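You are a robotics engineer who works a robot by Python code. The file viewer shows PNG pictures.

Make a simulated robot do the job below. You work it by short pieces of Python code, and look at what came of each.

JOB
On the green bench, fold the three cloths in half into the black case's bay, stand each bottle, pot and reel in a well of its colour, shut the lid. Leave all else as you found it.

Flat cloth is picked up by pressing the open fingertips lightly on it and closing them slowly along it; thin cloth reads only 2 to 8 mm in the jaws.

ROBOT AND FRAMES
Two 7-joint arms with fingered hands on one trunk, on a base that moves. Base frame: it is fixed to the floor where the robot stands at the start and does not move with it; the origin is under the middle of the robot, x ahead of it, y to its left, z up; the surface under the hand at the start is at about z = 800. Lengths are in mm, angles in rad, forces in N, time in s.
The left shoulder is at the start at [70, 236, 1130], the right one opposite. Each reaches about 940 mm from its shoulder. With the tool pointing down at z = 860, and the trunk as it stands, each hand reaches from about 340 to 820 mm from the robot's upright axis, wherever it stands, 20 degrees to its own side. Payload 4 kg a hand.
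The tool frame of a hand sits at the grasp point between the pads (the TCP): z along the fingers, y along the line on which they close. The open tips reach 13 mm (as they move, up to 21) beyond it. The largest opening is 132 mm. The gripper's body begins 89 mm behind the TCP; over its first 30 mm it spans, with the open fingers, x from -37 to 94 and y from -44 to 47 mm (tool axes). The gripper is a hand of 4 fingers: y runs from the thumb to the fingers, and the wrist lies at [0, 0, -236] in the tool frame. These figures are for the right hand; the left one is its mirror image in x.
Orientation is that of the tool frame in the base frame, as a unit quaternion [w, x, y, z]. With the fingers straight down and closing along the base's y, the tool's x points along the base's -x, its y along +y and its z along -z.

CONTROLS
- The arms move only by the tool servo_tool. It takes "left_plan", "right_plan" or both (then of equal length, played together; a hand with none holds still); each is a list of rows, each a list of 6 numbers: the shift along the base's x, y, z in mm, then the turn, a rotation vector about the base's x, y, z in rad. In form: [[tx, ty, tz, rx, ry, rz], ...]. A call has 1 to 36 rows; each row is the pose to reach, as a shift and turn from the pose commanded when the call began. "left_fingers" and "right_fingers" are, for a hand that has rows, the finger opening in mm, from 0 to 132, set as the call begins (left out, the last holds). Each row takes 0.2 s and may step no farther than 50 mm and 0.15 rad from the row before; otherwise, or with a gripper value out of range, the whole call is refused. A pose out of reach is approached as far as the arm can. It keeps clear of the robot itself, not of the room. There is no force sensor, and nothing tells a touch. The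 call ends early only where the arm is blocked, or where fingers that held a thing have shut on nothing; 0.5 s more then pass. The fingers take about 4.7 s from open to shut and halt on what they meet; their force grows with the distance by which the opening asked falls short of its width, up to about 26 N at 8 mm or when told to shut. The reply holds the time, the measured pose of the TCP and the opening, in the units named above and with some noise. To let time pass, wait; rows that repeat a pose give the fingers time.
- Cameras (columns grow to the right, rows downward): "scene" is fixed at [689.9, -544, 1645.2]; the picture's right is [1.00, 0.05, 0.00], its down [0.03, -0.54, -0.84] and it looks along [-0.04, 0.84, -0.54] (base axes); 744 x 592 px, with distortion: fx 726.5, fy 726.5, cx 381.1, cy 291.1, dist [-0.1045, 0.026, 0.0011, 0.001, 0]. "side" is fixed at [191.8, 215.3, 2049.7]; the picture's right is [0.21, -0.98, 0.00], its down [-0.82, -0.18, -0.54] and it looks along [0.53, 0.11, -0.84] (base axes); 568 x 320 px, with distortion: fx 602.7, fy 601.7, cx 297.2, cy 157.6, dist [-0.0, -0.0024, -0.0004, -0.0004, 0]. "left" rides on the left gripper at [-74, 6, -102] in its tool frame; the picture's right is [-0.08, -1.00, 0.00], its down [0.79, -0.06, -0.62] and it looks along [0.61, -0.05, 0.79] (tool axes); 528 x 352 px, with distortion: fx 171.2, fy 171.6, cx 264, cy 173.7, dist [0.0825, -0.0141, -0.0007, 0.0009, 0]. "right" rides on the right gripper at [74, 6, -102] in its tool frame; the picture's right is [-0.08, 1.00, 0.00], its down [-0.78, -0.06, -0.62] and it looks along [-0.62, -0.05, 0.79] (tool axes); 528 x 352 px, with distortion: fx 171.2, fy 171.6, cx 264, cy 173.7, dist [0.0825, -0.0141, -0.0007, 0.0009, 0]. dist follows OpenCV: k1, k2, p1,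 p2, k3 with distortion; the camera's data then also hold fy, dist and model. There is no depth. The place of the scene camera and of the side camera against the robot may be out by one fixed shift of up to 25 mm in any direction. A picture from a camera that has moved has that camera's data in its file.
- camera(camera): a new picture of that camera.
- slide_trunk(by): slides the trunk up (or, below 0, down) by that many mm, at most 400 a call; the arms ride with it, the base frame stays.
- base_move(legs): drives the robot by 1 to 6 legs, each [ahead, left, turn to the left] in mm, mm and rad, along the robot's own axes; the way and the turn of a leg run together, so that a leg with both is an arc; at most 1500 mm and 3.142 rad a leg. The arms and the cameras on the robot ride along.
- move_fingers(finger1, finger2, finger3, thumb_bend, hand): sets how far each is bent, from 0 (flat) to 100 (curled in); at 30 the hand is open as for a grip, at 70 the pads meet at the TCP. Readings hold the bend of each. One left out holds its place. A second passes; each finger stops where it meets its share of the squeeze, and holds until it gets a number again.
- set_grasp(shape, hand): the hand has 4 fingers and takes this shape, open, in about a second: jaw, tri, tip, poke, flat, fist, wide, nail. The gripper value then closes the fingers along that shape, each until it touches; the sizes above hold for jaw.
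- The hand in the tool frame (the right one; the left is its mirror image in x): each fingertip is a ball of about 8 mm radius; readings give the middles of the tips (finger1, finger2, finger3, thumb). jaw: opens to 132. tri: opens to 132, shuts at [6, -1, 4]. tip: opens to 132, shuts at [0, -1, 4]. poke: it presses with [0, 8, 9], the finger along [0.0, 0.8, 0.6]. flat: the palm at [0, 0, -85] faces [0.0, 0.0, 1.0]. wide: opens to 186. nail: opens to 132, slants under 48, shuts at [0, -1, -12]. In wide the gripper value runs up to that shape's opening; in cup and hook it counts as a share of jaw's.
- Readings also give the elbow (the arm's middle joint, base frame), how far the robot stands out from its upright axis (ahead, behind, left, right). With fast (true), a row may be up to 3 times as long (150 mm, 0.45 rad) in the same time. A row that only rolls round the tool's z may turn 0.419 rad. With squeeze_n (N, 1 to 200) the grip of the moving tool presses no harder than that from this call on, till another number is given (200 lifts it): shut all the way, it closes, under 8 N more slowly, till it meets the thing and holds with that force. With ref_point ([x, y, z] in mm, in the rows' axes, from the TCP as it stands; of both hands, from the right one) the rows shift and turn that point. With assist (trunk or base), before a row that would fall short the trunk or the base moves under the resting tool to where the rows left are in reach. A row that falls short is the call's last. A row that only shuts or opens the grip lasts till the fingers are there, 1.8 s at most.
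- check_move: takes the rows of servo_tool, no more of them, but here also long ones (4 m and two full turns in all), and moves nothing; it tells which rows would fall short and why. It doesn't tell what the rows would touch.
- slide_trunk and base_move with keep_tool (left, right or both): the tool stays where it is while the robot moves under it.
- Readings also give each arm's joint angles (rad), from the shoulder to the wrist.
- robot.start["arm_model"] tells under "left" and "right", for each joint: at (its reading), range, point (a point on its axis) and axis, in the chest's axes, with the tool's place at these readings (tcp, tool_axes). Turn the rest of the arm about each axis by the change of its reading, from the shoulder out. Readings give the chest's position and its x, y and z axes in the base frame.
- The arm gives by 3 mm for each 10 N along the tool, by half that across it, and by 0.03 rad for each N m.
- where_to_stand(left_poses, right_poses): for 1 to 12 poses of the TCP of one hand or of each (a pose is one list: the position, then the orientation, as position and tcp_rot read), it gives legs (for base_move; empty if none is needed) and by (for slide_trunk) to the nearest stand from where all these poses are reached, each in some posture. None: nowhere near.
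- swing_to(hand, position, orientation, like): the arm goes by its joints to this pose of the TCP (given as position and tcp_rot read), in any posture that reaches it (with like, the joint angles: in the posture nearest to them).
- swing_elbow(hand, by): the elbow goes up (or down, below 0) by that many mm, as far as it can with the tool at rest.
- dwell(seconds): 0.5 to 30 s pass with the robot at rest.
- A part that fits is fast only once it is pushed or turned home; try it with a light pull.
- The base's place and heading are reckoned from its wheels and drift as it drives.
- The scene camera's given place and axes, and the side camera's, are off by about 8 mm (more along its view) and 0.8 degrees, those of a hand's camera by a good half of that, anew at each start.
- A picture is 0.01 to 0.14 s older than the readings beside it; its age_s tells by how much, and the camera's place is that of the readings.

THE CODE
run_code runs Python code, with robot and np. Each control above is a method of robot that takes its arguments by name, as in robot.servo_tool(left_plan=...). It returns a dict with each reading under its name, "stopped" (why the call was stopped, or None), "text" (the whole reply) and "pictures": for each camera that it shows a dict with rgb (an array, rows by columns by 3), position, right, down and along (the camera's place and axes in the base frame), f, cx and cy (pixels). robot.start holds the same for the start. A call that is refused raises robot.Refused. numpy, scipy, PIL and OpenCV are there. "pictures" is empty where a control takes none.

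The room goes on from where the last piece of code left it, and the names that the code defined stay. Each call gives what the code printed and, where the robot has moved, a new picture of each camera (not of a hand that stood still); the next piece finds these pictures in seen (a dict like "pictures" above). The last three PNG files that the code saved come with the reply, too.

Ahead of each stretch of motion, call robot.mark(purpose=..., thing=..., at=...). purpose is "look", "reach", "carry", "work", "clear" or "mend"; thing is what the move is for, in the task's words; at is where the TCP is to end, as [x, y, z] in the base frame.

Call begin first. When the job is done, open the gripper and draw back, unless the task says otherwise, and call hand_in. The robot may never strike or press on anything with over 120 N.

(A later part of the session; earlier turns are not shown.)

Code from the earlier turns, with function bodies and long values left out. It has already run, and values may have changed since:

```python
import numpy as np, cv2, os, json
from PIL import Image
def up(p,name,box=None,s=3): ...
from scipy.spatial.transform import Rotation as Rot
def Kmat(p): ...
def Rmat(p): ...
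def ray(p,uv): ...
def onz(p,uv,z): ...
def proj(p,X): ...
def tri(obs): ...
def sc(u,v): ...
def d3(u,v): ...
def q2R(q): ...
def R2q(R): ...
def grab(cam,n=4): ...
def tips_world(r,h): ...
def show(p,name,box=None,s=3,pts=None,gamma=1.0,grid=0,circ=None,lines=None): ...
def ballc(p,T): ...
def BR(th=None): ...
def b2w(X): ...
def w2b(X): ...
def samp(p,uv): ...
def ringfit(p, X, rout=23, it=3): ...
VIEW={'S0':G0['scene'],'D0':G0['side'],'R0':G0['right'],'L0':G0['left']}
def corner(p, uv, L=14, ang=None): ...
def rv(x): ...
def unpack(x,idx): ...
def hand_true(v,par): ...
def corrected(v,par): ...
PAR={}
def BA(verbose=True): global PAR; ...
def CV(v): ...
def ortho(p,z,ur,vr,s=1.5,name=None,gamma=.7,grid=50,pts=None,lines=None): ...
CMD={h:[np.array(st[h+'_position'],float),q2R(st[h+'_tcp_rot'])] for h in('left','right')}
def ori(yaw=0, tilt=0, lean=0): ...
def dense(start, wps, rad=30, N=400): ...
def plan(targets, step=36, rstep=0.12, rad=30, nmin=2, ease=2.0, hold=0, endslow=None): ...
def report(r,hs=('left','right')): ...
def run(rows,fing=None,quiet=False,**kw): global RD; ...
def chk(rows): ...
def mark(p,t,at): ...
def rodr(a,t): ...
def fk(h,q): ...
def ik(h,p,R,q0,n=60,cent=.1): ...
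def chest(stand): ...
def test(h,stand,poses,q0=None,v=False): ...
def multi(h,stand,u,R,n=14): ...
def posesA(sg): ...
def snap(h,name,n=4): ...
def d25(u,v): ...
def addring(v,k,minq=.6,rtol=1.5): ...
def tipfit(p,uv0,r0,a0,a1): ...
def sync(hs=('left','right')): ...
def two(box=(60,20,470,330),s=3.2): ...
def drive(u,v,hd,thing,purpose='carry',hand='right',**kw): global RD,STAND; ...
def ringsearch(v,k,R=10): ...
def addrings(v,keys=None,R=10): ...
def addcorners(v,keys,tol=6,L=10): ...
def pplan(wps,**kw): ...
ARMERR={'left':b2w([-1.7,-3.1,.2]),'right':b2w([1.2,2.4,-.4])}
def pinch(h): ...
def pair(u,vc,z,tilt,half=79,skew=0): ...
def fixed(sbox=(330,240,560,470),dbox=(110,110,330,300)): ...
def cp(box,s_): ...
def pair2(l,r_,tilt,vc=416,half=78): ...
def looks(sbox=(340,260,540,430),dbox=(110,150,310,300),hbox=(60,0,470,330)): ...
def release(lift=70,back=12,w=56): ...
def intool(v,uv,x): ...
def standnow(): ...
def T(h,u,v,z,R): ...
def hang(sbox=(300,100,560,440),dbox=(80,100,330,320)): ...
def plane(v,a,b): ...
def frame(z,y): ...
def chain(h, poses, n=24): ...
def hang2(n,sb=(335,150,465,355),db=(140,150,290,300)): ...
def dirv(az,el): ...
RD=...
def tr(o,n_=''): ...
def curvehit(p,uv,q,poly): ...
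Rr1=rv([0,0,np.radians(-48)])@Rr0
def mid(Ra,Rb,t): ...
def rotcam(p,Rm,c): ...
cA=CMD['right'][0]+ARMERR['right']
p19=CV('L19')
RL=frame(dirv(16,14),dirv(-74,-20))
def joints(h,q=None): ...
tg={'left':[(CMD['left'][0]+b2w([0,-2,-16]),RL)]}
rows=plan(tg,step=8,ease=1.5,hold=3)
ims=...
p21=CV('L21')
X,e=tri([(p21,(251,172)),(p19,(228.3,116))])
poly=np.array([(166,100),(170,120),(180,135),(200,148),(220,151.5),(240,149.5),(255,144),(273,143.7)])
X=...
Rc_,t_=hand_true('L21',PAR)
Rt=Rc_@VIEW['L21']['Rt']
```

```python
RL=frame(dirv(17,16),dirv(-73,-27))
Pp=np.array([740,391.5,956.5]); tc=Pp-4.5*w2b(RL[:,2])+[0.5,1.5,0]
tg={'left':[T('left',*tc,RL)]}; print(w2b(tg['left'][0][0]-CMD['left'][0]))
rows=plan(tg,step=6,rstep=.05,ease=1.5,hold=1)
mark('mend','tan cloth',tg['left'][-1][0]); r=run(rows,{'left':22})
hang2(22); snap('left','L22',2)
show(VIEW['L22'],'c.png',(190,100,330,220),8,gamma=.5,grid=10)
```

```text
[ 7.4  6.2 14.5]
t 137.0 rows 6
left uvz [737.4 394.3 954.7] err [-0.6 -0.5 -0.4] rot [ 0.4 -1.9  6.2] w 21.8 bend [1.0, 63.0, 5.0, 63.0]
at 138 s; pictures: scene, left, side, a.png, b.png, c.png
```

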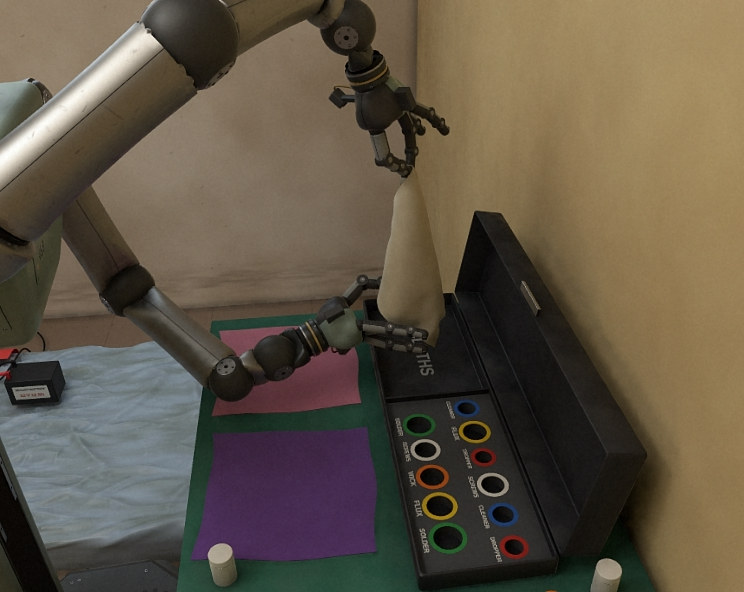

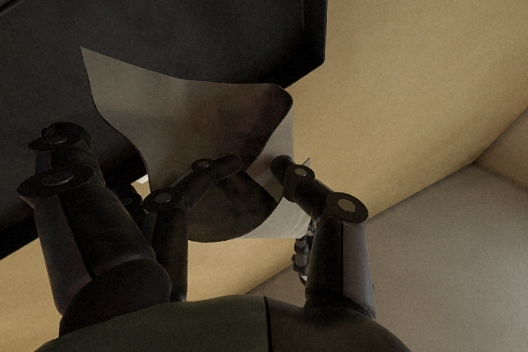

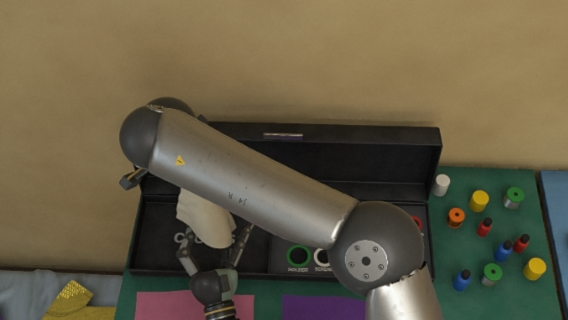

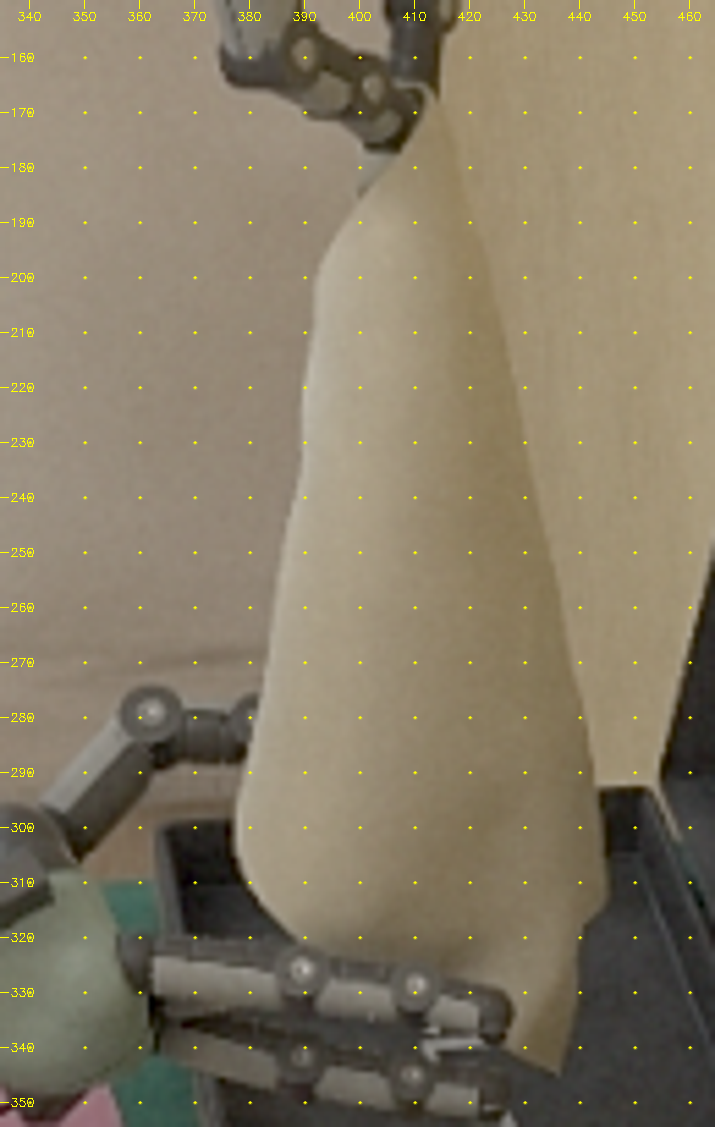

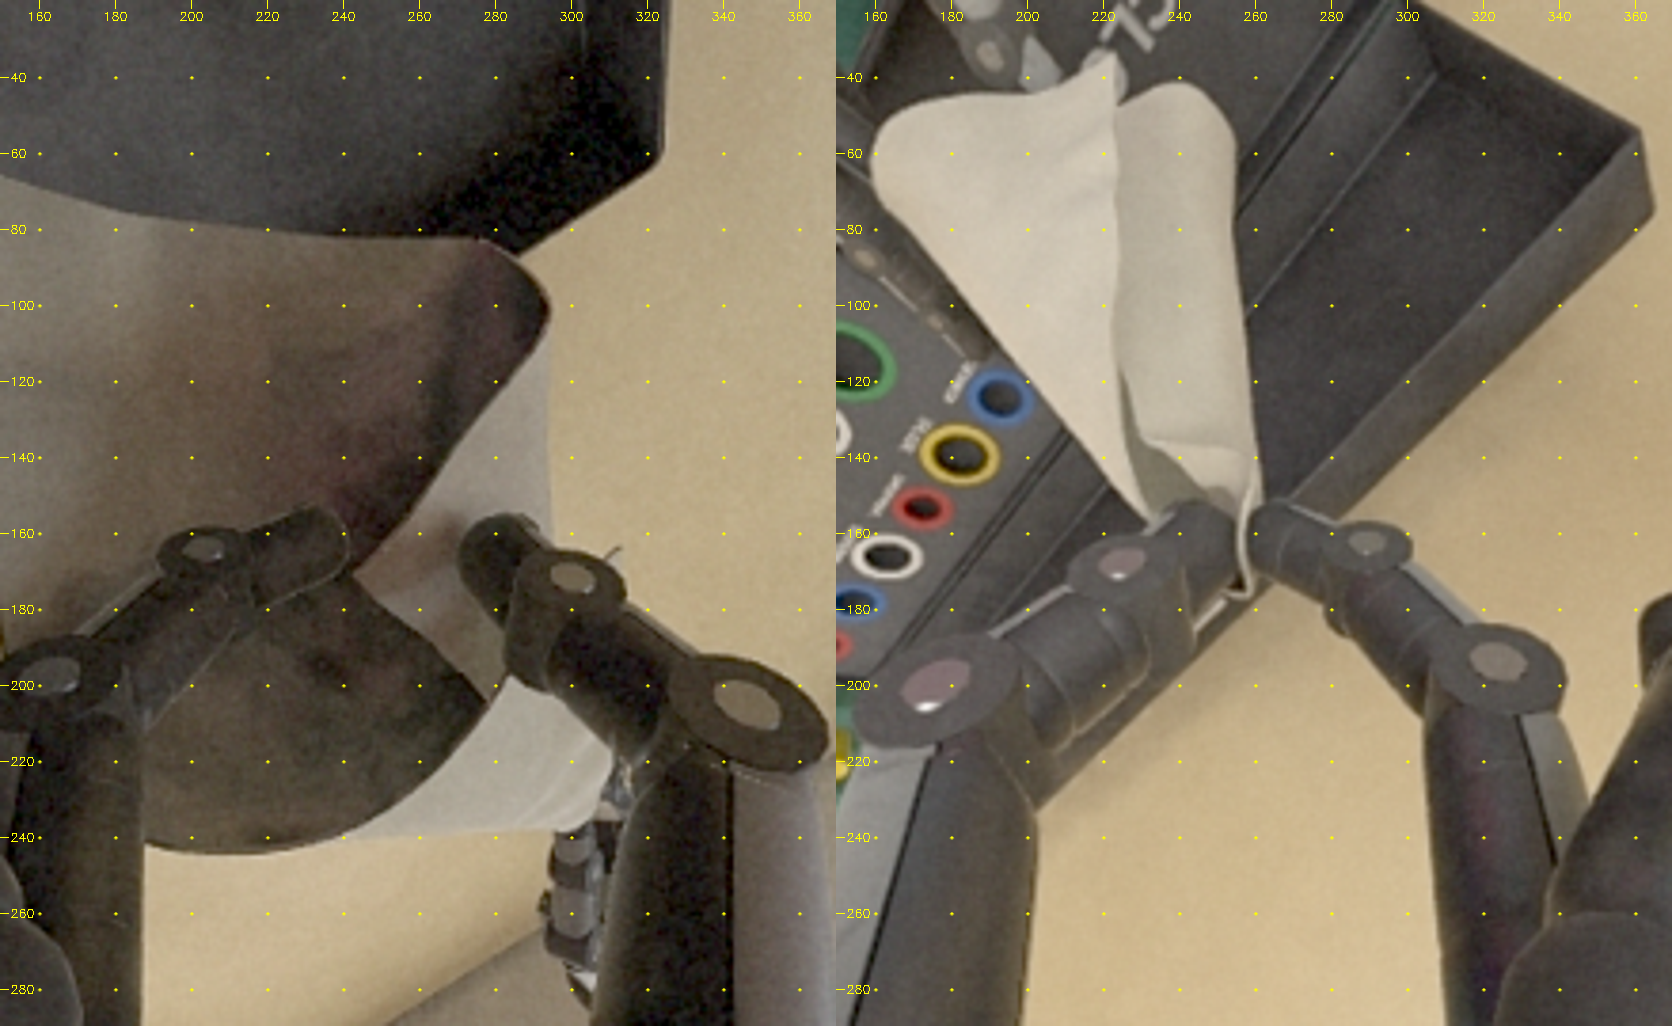

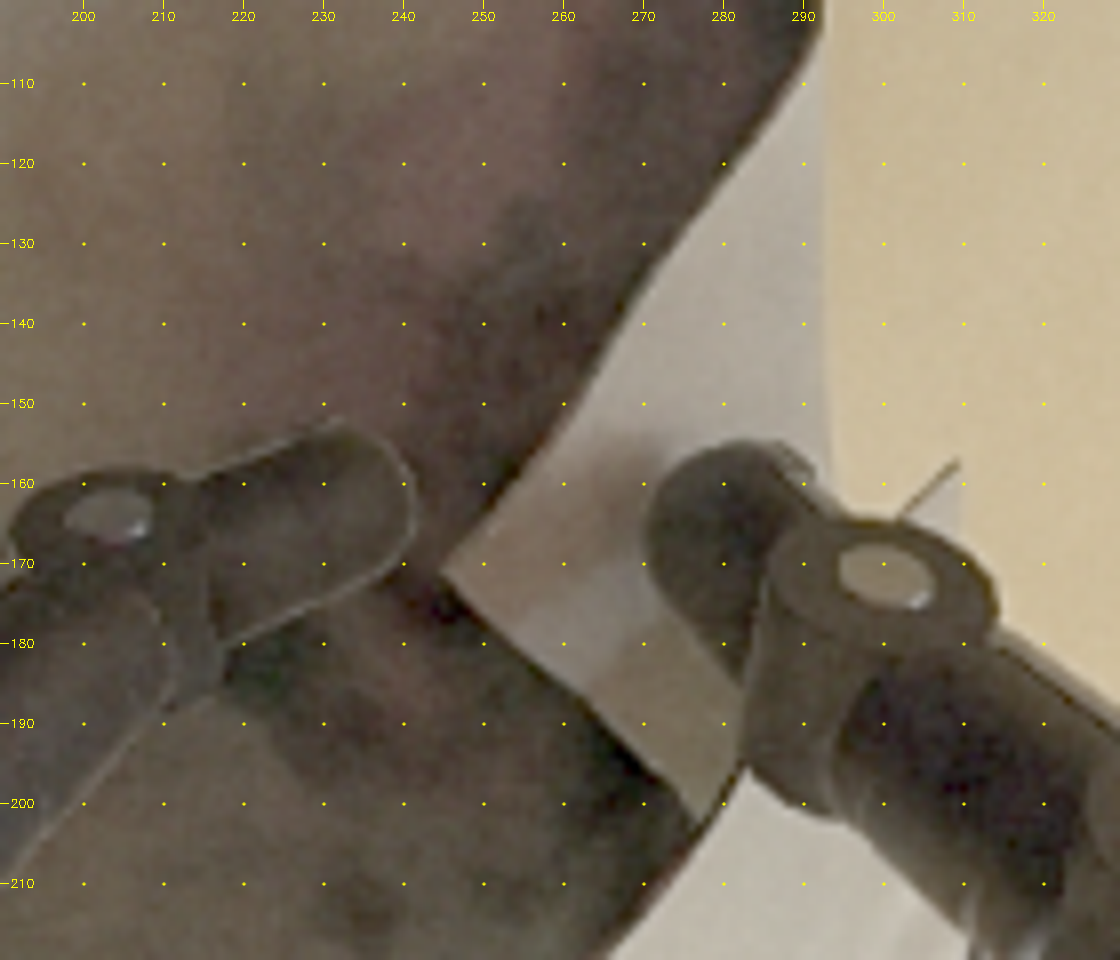

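```python
p22=CV('L22')
X,e=tri([(p21,(255,170.3)),(p22,(244.8,170.7))]); print('K1',w2b(X),e)
Rc_,t_=hand_true('L22',PAR); Rt=Rc_@VIEW['L22']['Rt']
tips=[t_+Rt@np.array(q) for q in RD['left_fingertips']]
print('tips',w2b(tips[1]),w2b(tips[3]),w2b((tips[1]+tips[3])/2),proj(p22,np.array([tips[1],tips[3]])))
for z in(941,944,947,950):
    K=onz(p22,(244.8,170.7),z); B=onz(p22,(261,150),z+2)
    print(z,w2b(K),w2b(B),'tool',Rt.T@(K-t_),Rt.T@(B-t_),'len',np.linalg.norm(K-cA))
```

```text
K1 [735.5 382.3 949.5] [array([0. , 0.1]), array([-0. , -0.1])]
tips [746.8 375.  947. ] [730.3 408.  963. ] [738.6 391.5 955. ] [[230.6 163.9]
 [282.8 167.5]]
941 [727.2 383.6 941. ] [738.3 400.2 943. ] tool [ -7.3   7.7 -13.1] [-14.8  -2.4   2.5] len 245.43410010490115
944 [730.  383.2 944. ] [741.6 400.3 946. ] tool [-4.8  8.  -9.8] [-12.6  -2.6   6.3] len 242.2534668848739
947 [732.9 382.7 947. ] [744.8 400.4 949. ] tool [-2.2  8.2 -6.5] [-10.4  -2.7  10.1] len 239.10396232554425
950 [735.8 382.2 950. ] [748.  400.6 952. ] tool [ 0.3  8.5 -3.1] [-8.1 -2.8 13.9] len 235.98683276913226
at 138 s; pictures: none, as the robot has not moved
```

```python
d=b2w([0.5,1,3.5])
rows={'left':np.array([np.r_[d*min(1,(i+1)/2),0,0,0] for i in range(7)])}
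mark('mend','tan cloth',CMD['left'][0]+d); r=run(rows,{'left':0},squeeze_n=9)
print(r['left_fingertips'])
hang2(23); snap('left','L23',2)
show(VIEW['L23'],'c.png',(190,100,330,220),8,gamma=.5,grid=10)
```

```text
t 140.0 rows 7
left uvz [738.5 395.2 958.8] err [-0.1 -0.7  0.2] rot [-0.7 -1.7  4.8] w 0.0 bend [8.0, 70.0, 9.0, 70.0]
[[-23.1, 95.9, -7.5], [-0.1, 6.9, 6.7], [22.8, 95.6, -5.8], [0.1, -10.9, 4.5]]
at 141 s; pictures: scene, left, side, a.png, b.png, c.png
```

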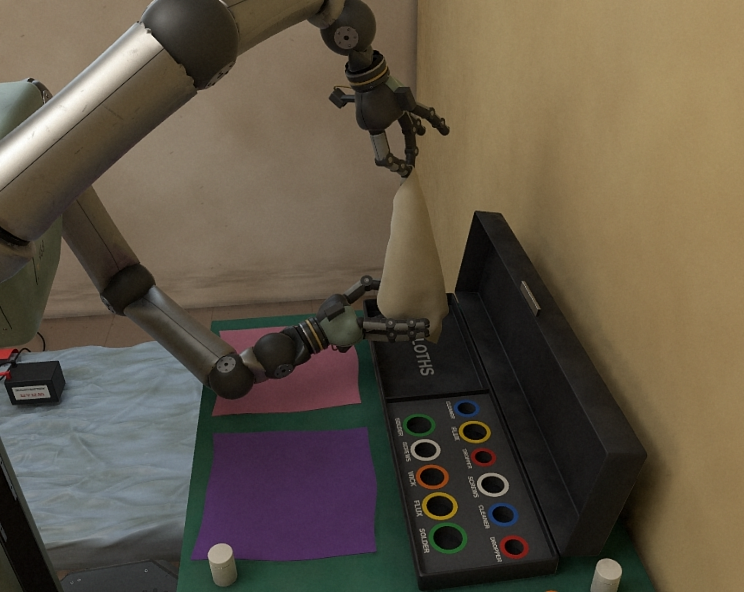

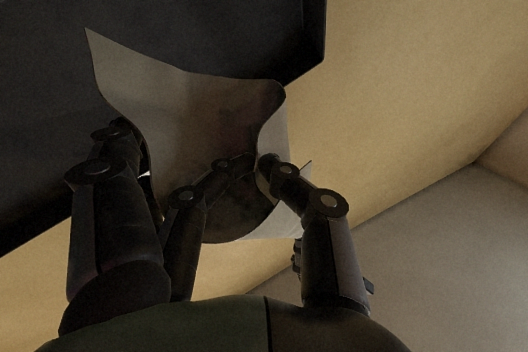

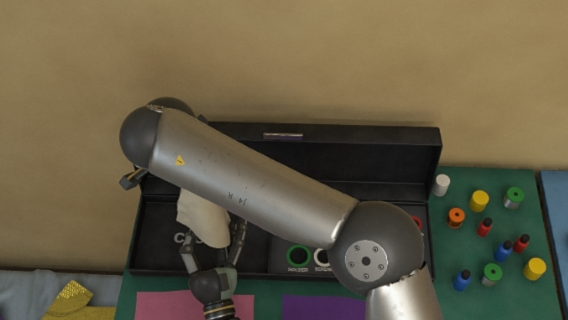

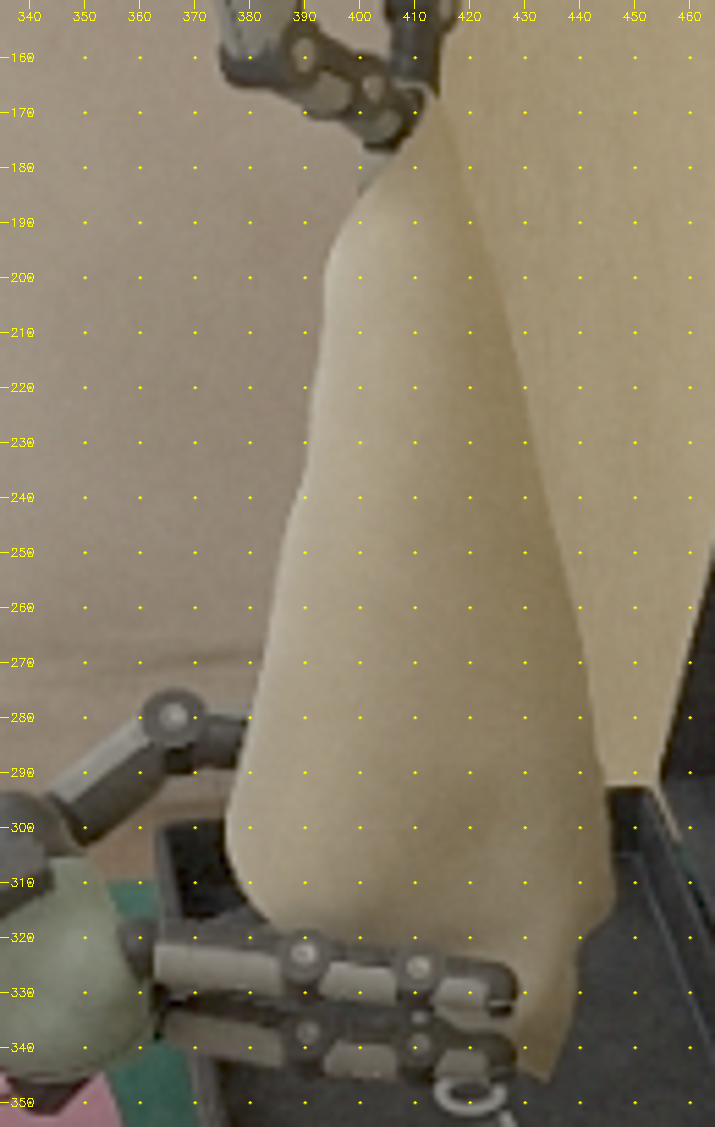

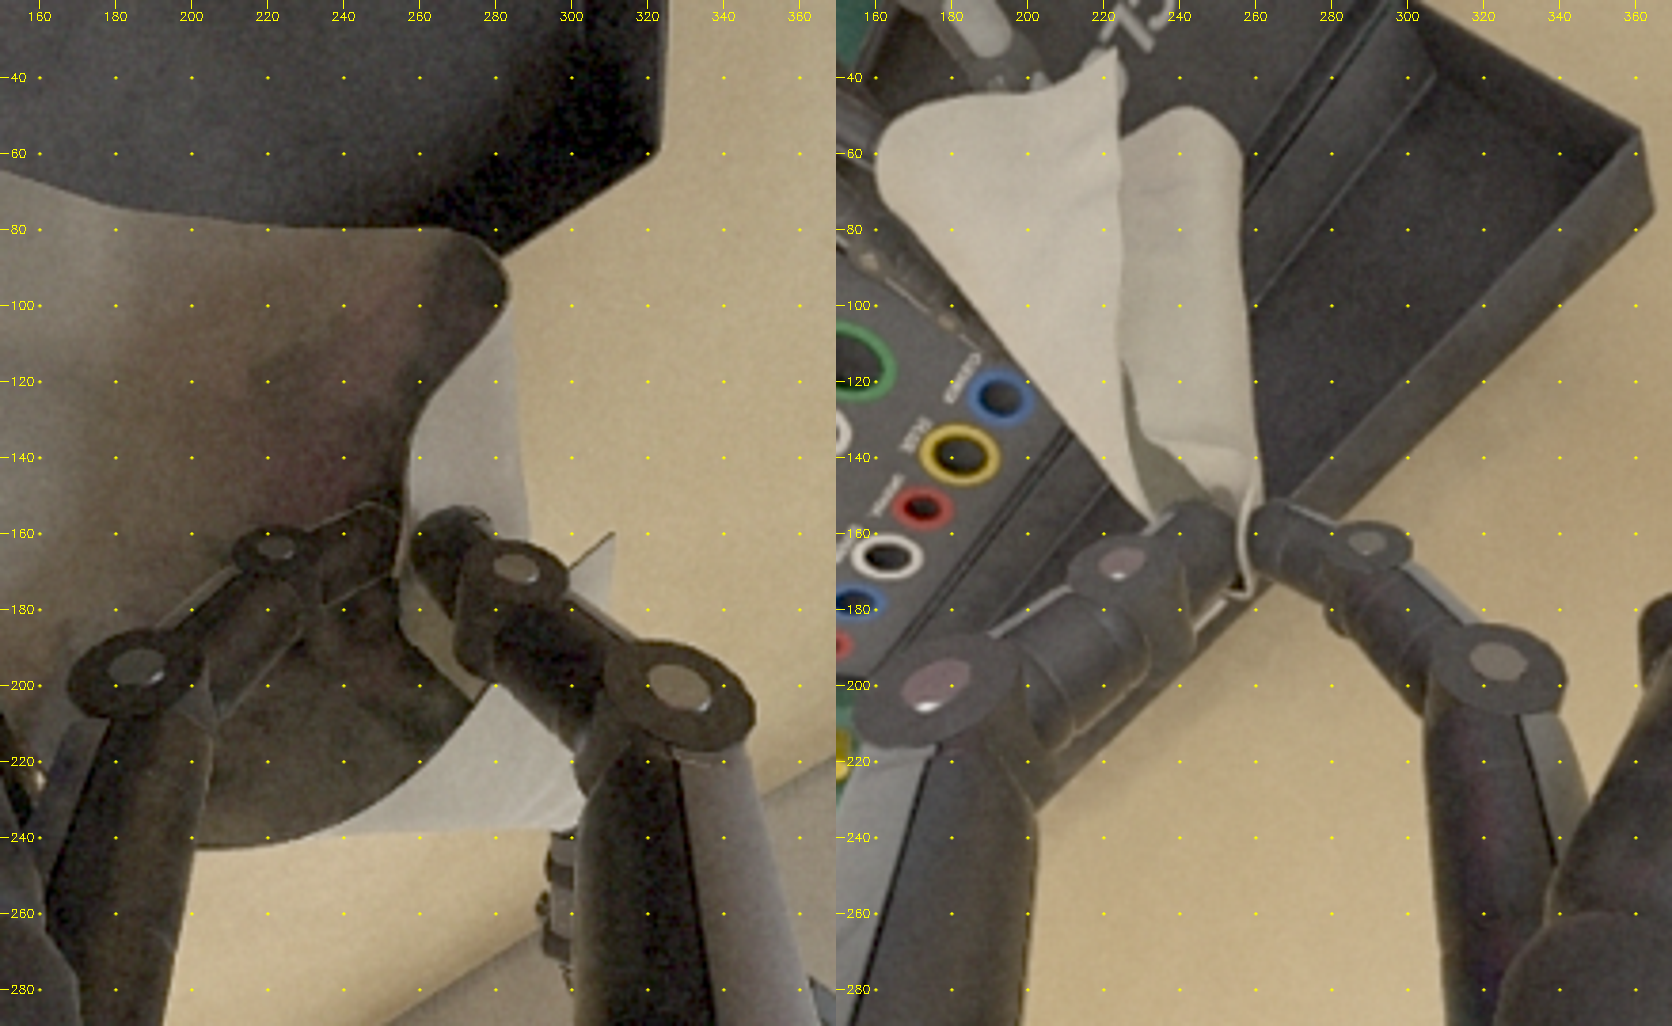

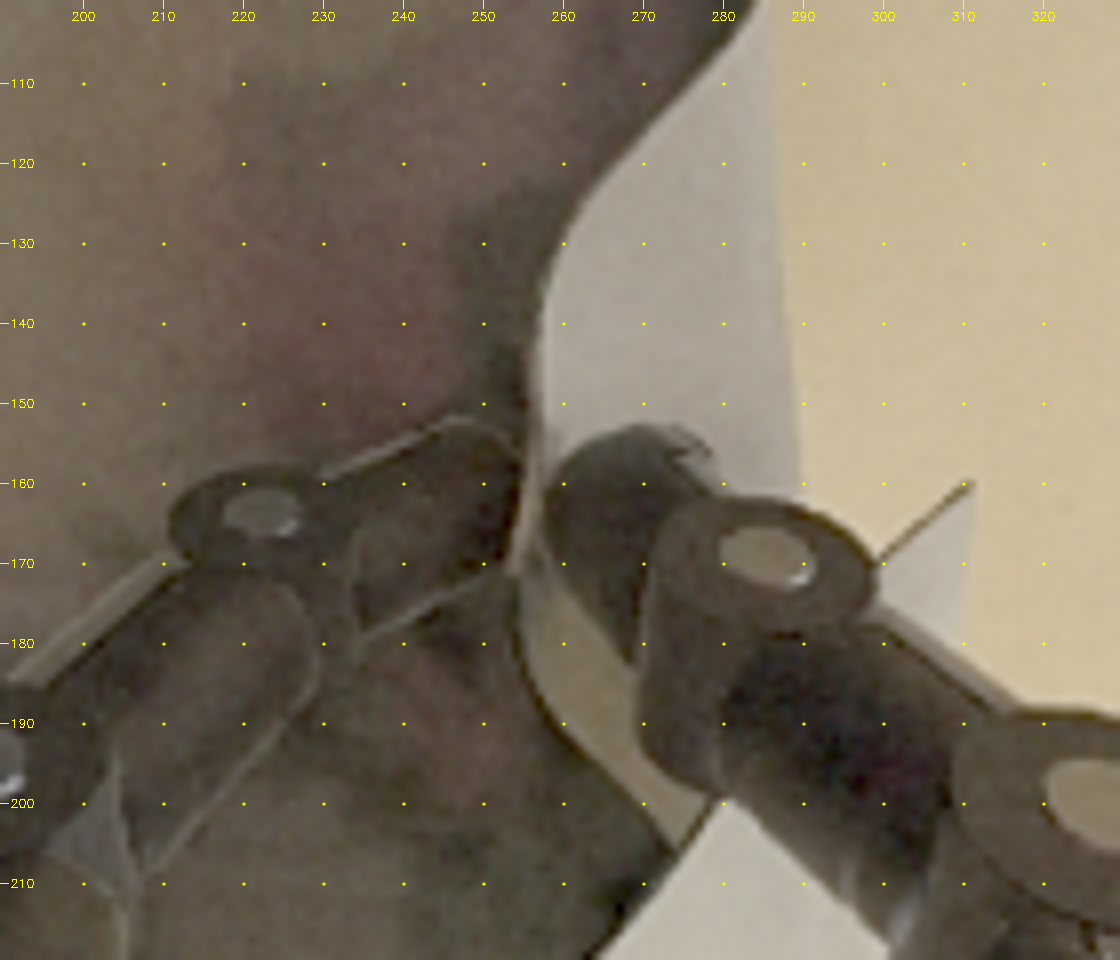

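```python
def ori2(yaw=0,tilt=0,lean=0):
    R0=np.array([[-1,0,0],[0,1,0],[0,0,-1.]]).T
    return BR()@rv([0,-np.radians(tilt),0])@rv([np.radians(lean),0,0])@rv([0,0,np.radians(yaw)])@R0
def Rleft(phi,psi,pit=16):
    phi,psi,pit=np.radians([phi,psi,pit]); e1=np.array([0,-np.sin(phi),np.cos(phi)]); e2=np.array([0,-np.cos(phi),-np.sin(phi)]); u=np.array([1.,0,0])
    return frame(np.cos(pit)*(np.cos(psi)*u+np.sin(psi)*e2)+np.sin(pit)*e1,np.cos(psi)*e2-np.sin(psi)*u)
S=standnow()
print(np.degrees(Rot.from_matrix(Rleft(27,-10)@CMD['left'][1].T).as_rotvec()),np.degrees(Rot.from_matrix(Rleft(90,75)@ori2(90,15,-16).T).as_rotvec()))
for lean in(35,50,65):
  for tilt in (10,25):
    Rr=ori2(-90,tilt,lean); print('lean',lean,'tilt',tilt)
    test('right',S,[([747,385,1183],mid(Rr1,Rr,.3)),([745,355,1170],mid(Rr1,Rr,.6)),([735,305,1090],Rr),([830,305,930],Rr),([740,305,845],Rr)],v=True)
test('left',S,[([738,475,982],Rleft(40,12)),([736,520,1026],Rleft(58,38)),([735,528,1066],Rleft(75,60)),([735,526,1090],Rleft(90,75)),([830,526,930],Rleft(90,75)),([740,526,845],Rleft(90,75))],v=True)
```

```text
[  2.8  -2.  -14.9] [-0.  0.  0.]
lean 35 tilt 10
right [747, 385, 1183] q [2.1, -0.01, -1.81, 1.14, -1.23, 0.4, 2.32] err 0 margin 0.23 j5 elbow [ 510.5   64.9 1441.2]
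right [745, 355, 1170] q [1.98, 0.2, -1.66, 1.3, -1.21, 0.33, 2.52] err 0 margin 0.25 j5 elbow [ 534.6   -6.7 1406.6]
right [735, 305, 1090] q [1.6, 0.52, -1.39, 1.57, -1.15, 0.12, 2.72] err 0 margin 0.28 j7 elbow [ 543.8 -111.4 1287. ]
right [830, 305, 930] q [1.34, 0.3, -1.38, 0.96, -1.03, 0.12, 2.23] err 0 margin 0.44 j5 elbow [ 553.3  -37.5 1200.5]
right [740, 305, 845] q [1.04, 0.44, -1.23, 1.33, -0.97, -0.17, 2.23] err 0 margin 0.50 j5 elbow [ 512.5  -89.  1114. ]
lean 35 tilt 25
right [747, 385, 1183] q [2.09, 0.04, -1.76, 1.26, -1.22, 0.27, 2.34] err 0 margin 0.25 j5 elbow [ 515.8   46.6 1438. ]
right [745, 355, 1170] q [1.94, 0.28, -1.59, 1.48, -1.18, 0.11, 2.54] err 0 margin 0.28 j5 elbow [ 538.   -32.4 1394.2]
right [735, 305, 1090] q [1.53, 0.59, -1.34, 1.79, -1.07, -0.17, 2.67] err 0 margin 0.33 j7 elbow [ 535.1 -135.5 1266. ]
right [830, 305, 930] q [1.21, 0.43, -1.28, 1.28, -0.86, -0.18, 2.13] err 0 margin 0.61 j5 elbow [ 533.9  -86.  1162.2]
right [740, 305, 845] q [0.9, 0.52, -1.18, 1.54, -0.75, -0.41, 2.04] err 0 margin 0.71 j5 elbow [ 482.6 -118.7 1082.5]
lean 50 tilt 10
right [747, 385, 1183] q [2.06, 0.06, -1.75, 1.19, -1.2, 0.37, 2.31] err 0 margin 0.26 j5 elbow [ 520.1   41.9 1431.3]
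right [745, 355, 1170] q [1.87, 0.32, -1.54, 1.37, -1.15, 0.3, 2.47] err 0 margin 0.31 j5 elbow [ 543.9  -45.3 1372.9]
right [735, 305, 1090] q [1.38, 0.63, -1.2, 1.62, -1.0, 0.17, 2.58] err 0 margin 0.42 j7 elbow [ 525.  -150.6 1224.4]
right [830, 305, 930] q [1.22, 0.37, -1.26, 0.95, -0.92, 0.3, 2.09] err 0 margin 0.54 j5 elbow [ 539.8  -63.9 1164.7]
right [740, 305, 845] q [0.9, 0.49, -1.12, 1.29, -0.84, 0.07, 2.05] err 0 margin 0.62 j5 elbow [ 486.8 -111.5 1084.2]
lean 50 tilt 25
right [747, 385, 1183] q [2.05, 0.11, -1.71, 1.29, -1.18, 0.26, 2.31] err 0 margin 0.28 j5 elbow [ 524.    25.6 1427.2]
right [745, 355, 1170] q [1.83, 0.38, -1.5, 1.52, -1.11, 0.12, 2.44] err 0 margin 0.36 j5 elbow [ 543.9  -67.2 1360.1]
right [735, 305, 1090] q [1.33, 0.71, -1.22, 1.8, -0.86, -0.04, 2.45] err 0 margin 0.55 j7 elbow [ 510.7 -173.7 1213. ]
right [830, 305, 930] q [1.1, 0.49, -1.21, 1.22, -0.73, 0.1, 1.97] err 0 margin 0.73 j5 elbow [ 518.2 -104.9 1136.5]
right [740, 305, 845] q [0.81, 0.57, -1.13, 1.46, -0.62, -0.07, 1.88] err 0 margin 0.85 j5 elbow [ 462.  -137.8 1067.7]
lean 65 tilt 10
right [747, 385, 1183] q [2.02, 0.12, -1.7, 1.23, -1.17, 0.36, 2.29] err 0 margin 0.30 j5 elbow [ 528.2   20.5 1419.3]
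right [745, 355, 1170] q [1.76, 0.41, -1.44, 1.42, -1.08, 0.3, 2.41] err 0 margin 0.38 j5 elbow [ 547.6  -76.  1336.4]
right [735, 305, 1090] q [1.16, 0.69, -1.06, 1.61, -0.84, 0.29, 2.45] err 0 margin 0.55 j7 elbow [ 501.6 -169.8 1170.4]
right [830, 305, 930] q [1.14, 0.36, -1.21, 0.81, -0.84, 0.58, 1.96] err 0 margin 0.62 j5 elbow [ 531.1  -61.7 1139.9]
right [740, 305, 845] q [0.81, 0.48, -1.05, 1.14, -0.78, 0.37, 1.89] err 0 margin 0.69 j5 elbow [ 471.4 -108.7 1061.8]
lean 65 tilt 25
right [747, 385, 1183] q [2.01, 0.16, -1.67, 1.32, -1.15, 0.27, 2.27] err 0 margin 0.32 j5 elbow [ 530.7    6.6 1415.3]
right [745, 355, 1170] q [1.73, 0.46, -1.41, 1.54, -1.02, 0.17, 2.34] err 0 margin 0.44 j5 elbow [ 544.8  -94.  1326.5]
right [735, 305, 1090] q [1.15, 0.75, -1.13, 1.73, -0.67, 0.19, 2.28] err 0 margin 0.72 j7 elbow [ 489.3 -189.6 1171.3]
right [830, 305, 930] q [1.05, 0.46, -1.19, 1.03, -0.65, 0.45, 1.84] err 0 margin 0.81 j5 elbow [ 513.   -96.8 1119.8]
right [740, 305, 845] q [0.76, 0.54, -1.1, 1.28, -0.57, 0.31, 1.74] err 0 margin 0.89 j5 elbow [ 454.4 -131.1 1054.5]
left [738, 475, 982] q [0.34, 0.91, -1.0, 1.83, 0.53, -0.02, -1.42] err 0 margin 0.68 j4 elbow [ 230.5  735.3 1057.2]
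left [736, 520, 1026] q [0.7, 1.22, -0.93, 1.9, -0.29, 0.04, -1.14] err 0 margin 0.62 j4 elbow [ 237.5  795.3 1175.5]
left [735, 528, 1066] q [1.32, 1.06, -1.14, 1.71, -1.08, 0.11, -1.04] err 0 margin 0.39 j5 elbow [ 324.1  776.3 1237.9]
left [735, 526, 1090] q [1.91, 0.79, -1.77, 1.49, -1.25, 0.32, -0.94] err 0 margin 0.22 j5 elbow [ 391.6  719.  1355.3]
left [830, 526, 930] q [1.57, 0.49, -1.8, 0.9, -1.05, 0.32, -1.21] err 0 margin 0.42 j5 elbow [ 468.6  638.5 1266.3]
left [740, 526, 845] q [1.35, 0.76, -1.64, 1.34, -0.96, 0.04, -1.15] err 0 margin 0.50 j5 elbow [ 407.4  710.7 1210.5]
at 141 s; pictures: none, as the robot has not moved
```

```python
PO=np.array([0,-2,5.])
def Tp(h,u,v,z,R): return (b2w([u,v,z])-ARMERR[h]-R@PO,R)
def pn(h): return w2b(CMD[h][0]+ARMERR[h]+CMD[h][1]@PO)
print(pn('left'),pn('right'),np.linalg.norm(pn('left')-pn('right')))
Rr=ori2(-90,12,58)
rp=[(748,394,1180),(747,383,1177),(745,355,1165),(740,325,1135),(735,311,1095)]
ph=[12,28,50,72,90]; dist=[217,214,212,211,211]
RLs=[Rleft(31,-6),Rleft(42,12),Rleft(58,36),Rleft(75,58),Rleft(90,76)]
tg={'left':[],'right':[]}
for q,f,d,Rl,t in zip(rp,ph,dist,RLs,(.05,.22,.5,.78,1)):
    l=np.array(q)+d*np.array([0,np.sin(np.radians(f)),-np.cos(np.radians(f))]); l[0]=738 if f<80 else 735
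    tg['left'].append(Tp('left',*l,Rl)); tg['right'].append(Tp('right',*q,mid(Rr1,Rr,t))); print(l)
rows=plan(tg,step=22,rstep=.085,rad=20,ease=3,endslow=4,hold=1)
chk(rows)
mark('mend','tan cloth',tg['left'][-1][0]); r=run(rows)
def hang3(n,sb=(320,150,500,420),db=(100,130,300,300)):
    VIEW['S%d'%n]=grab('scene',1); VIEW['D%d'%n]=grab('side',1); snap('left','L%d'%n,1); snap('right','R%d'%n,1)
    show(VIEW['S%d'%n],'a.png',sb,4,gamma=.6,grid=20)
    Image.fromarray(np.concatenate([show(VIEW['L%d'%n],None,(110,0,420,260),2.7,gamma=.6,grid=20),show(VIEW['R%d'%n],None,(110,0,420,260),2.7,gamma=.6,grid=20)],1)).save('b.png')
    show(VIEW['D%d'%n],'c.png',db,5,gamma=.7,grid=20)
hang3(24)
```

```text
[740.7 395.8 961. ] [ 748.6  399.2 1179.7] 218.90669326295543
[738.  439.1 967.7]
[738.  483.5 988. ]
[ 738.   517.4 1028.7]
[ 738.   525.7 1069.8]
[ 735.  522. 1095.]
30 every row is in reach
left fingertips at the last pose, as now bent (base frame): [[561.0, 647.0, 1071.0], [634.0, 635.0, 1091.0], [560.0, 602.0, 1084.0], [650.0, 639.0, 1097.0]]
right fingertips at the last pose, as now bent (base frame): [[754.0, 444.0, 1136.0], [682.0, 425.0, 1097.0], [766.0, 421.0, 1098.0], [666.0, 422.0, 1094.0]]
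t 147.9 rows 30
left uvz [ 733.6  525.9 1099.3] err [ 0.  -0.6  0.3] rot [ 0.2 -5.3  4. ] w 0.0 bend [27.0, 69.0, 27.0, 70.0]
right uvz [ 735.8  304.6 1098.6] err [0.6 0.2 0.2] rot [-5.2 -1.9 -0.5] w 0.0 bend [19.0, 71.0, 18.0, 70.0]
at 148 s; pictures: scene, right, left, side, a.png, b.png, c.png
```

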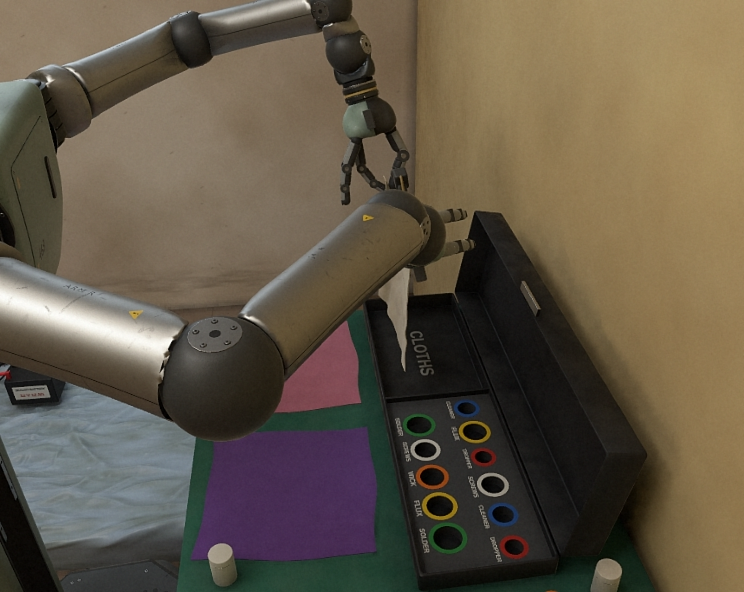

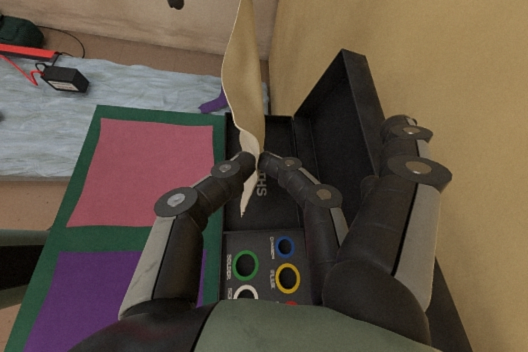

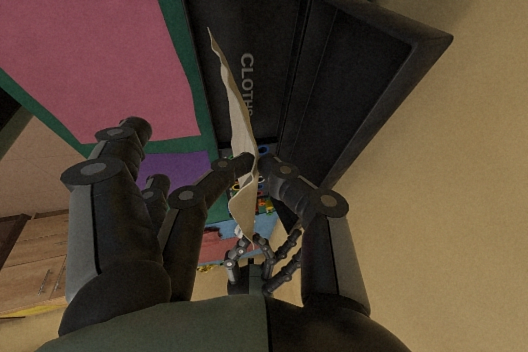

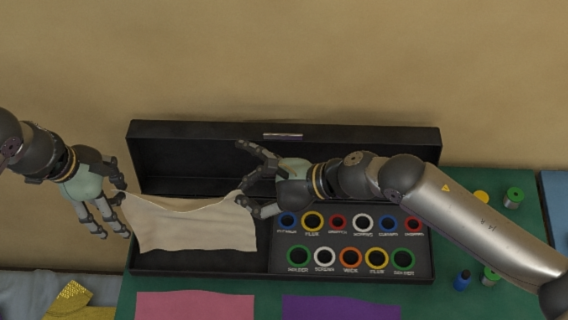

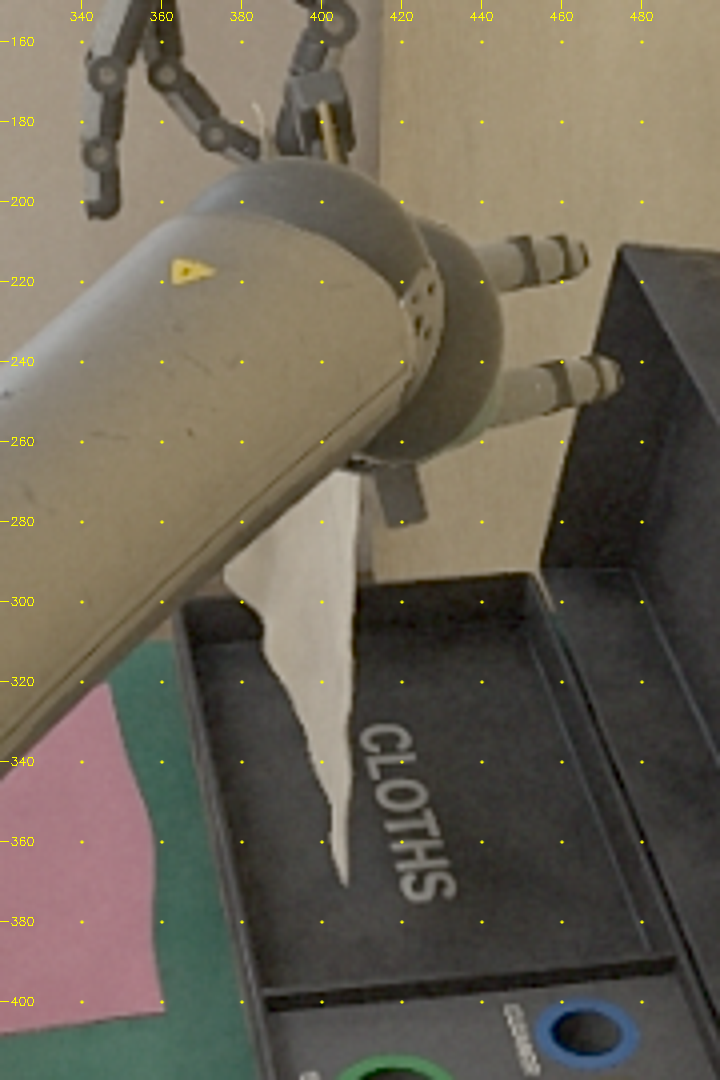

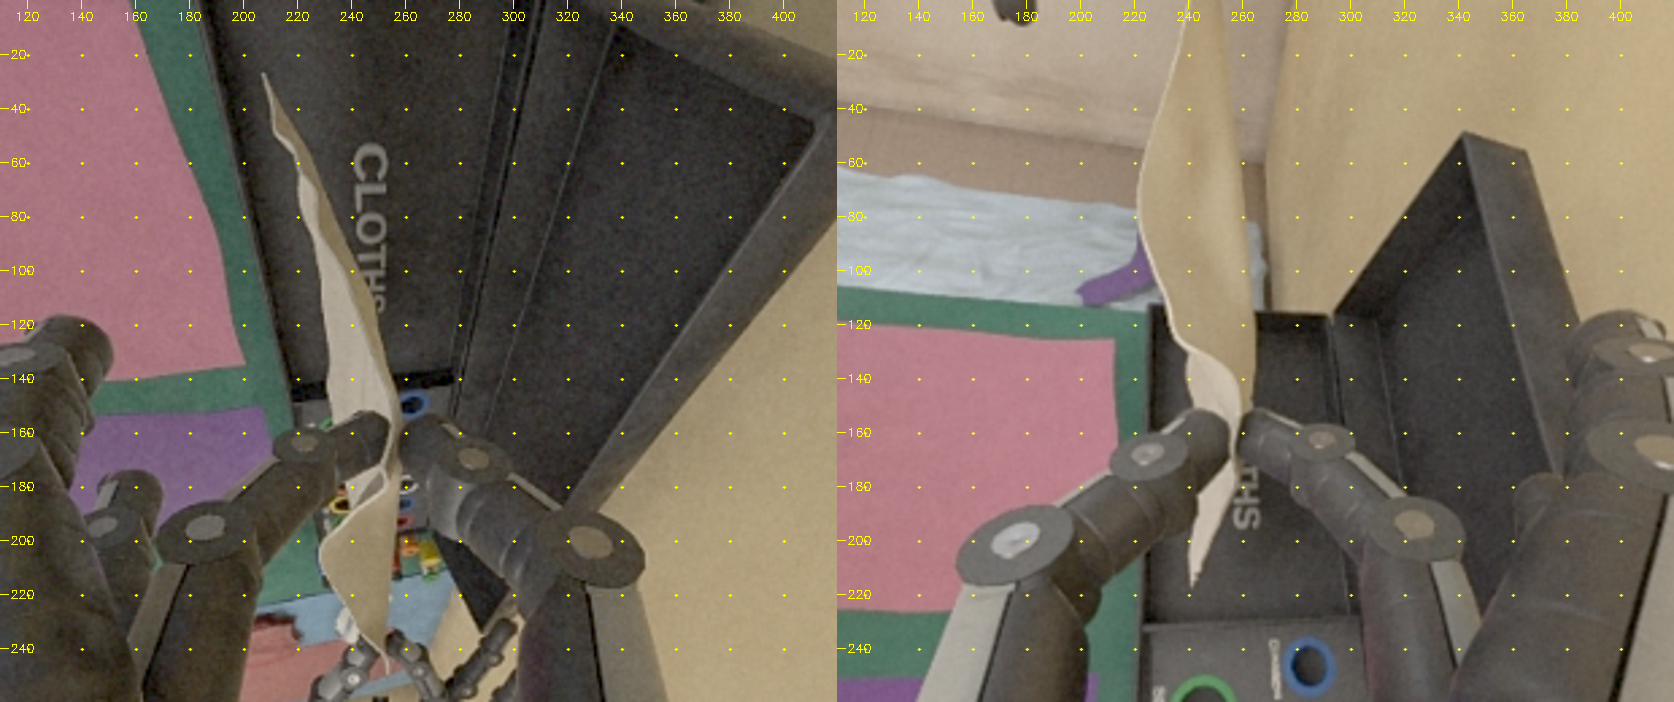

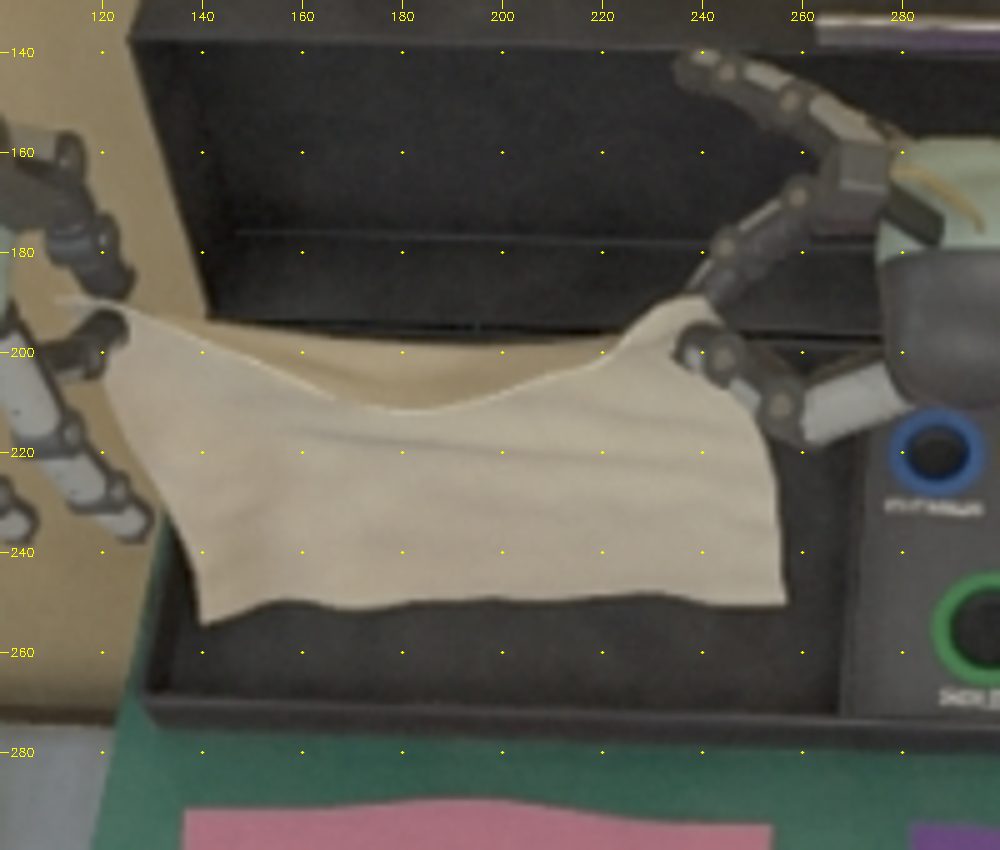

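```python
BLc=tr([('D24',(140,254)),('L24',(207.5,27)),('S24',(375.5,294.5))],'bottom left')
BRc=tr([('D24',(257,250.3)),('R24',(240.8,217)),('S24',(406,371))],'bottom right')
TLc=tr([('D24',(110.5,189.8)),('L24',(252,172)),('S24',(383,175.5))],'top left')
print(np.linalg.norm(BLc-BRc),np.linalg.norm(BLc-TLc),pn('left'),pn('right'))
print(w2b(onz(CV('D24'),(180,211.5),1090)))
ortho(CV('D24'),805,(660,900),(230,600),3,'a.png',gamma=.5,grid=20)
ortho(CV('S24'),805,(660,900),(230,600),3,'b.png',gamma=.5,grid=20)
ortho(CV('S24'),833,(660,900),(230,600),3,'c.png',gamma=.5,grid=20)
```

```text
bottom left [709.8 535.2 862.3] [array([-0.3,  0.3]), array([-0.5,  0.4]), array([0.8, 0. ])]
bottom right [730.5 293.1 862.7] [array([-0.7, -0.3]), array([0.6, 0.8]), array([-1. ,  0.2])]
top left [ 724.6  534.3 1109.6] [array([-0.1, -0.4]), array([0.4, 0.1]), array([-0.4,  0.3])]
242.94665997285023 247.69547423250353 [ 735.  522. 1095.] [ 735.  311. 1095.]
[ 696.9  410.8 1090. ]
at 148 s; pictures: a.png, b.png, c.png
```

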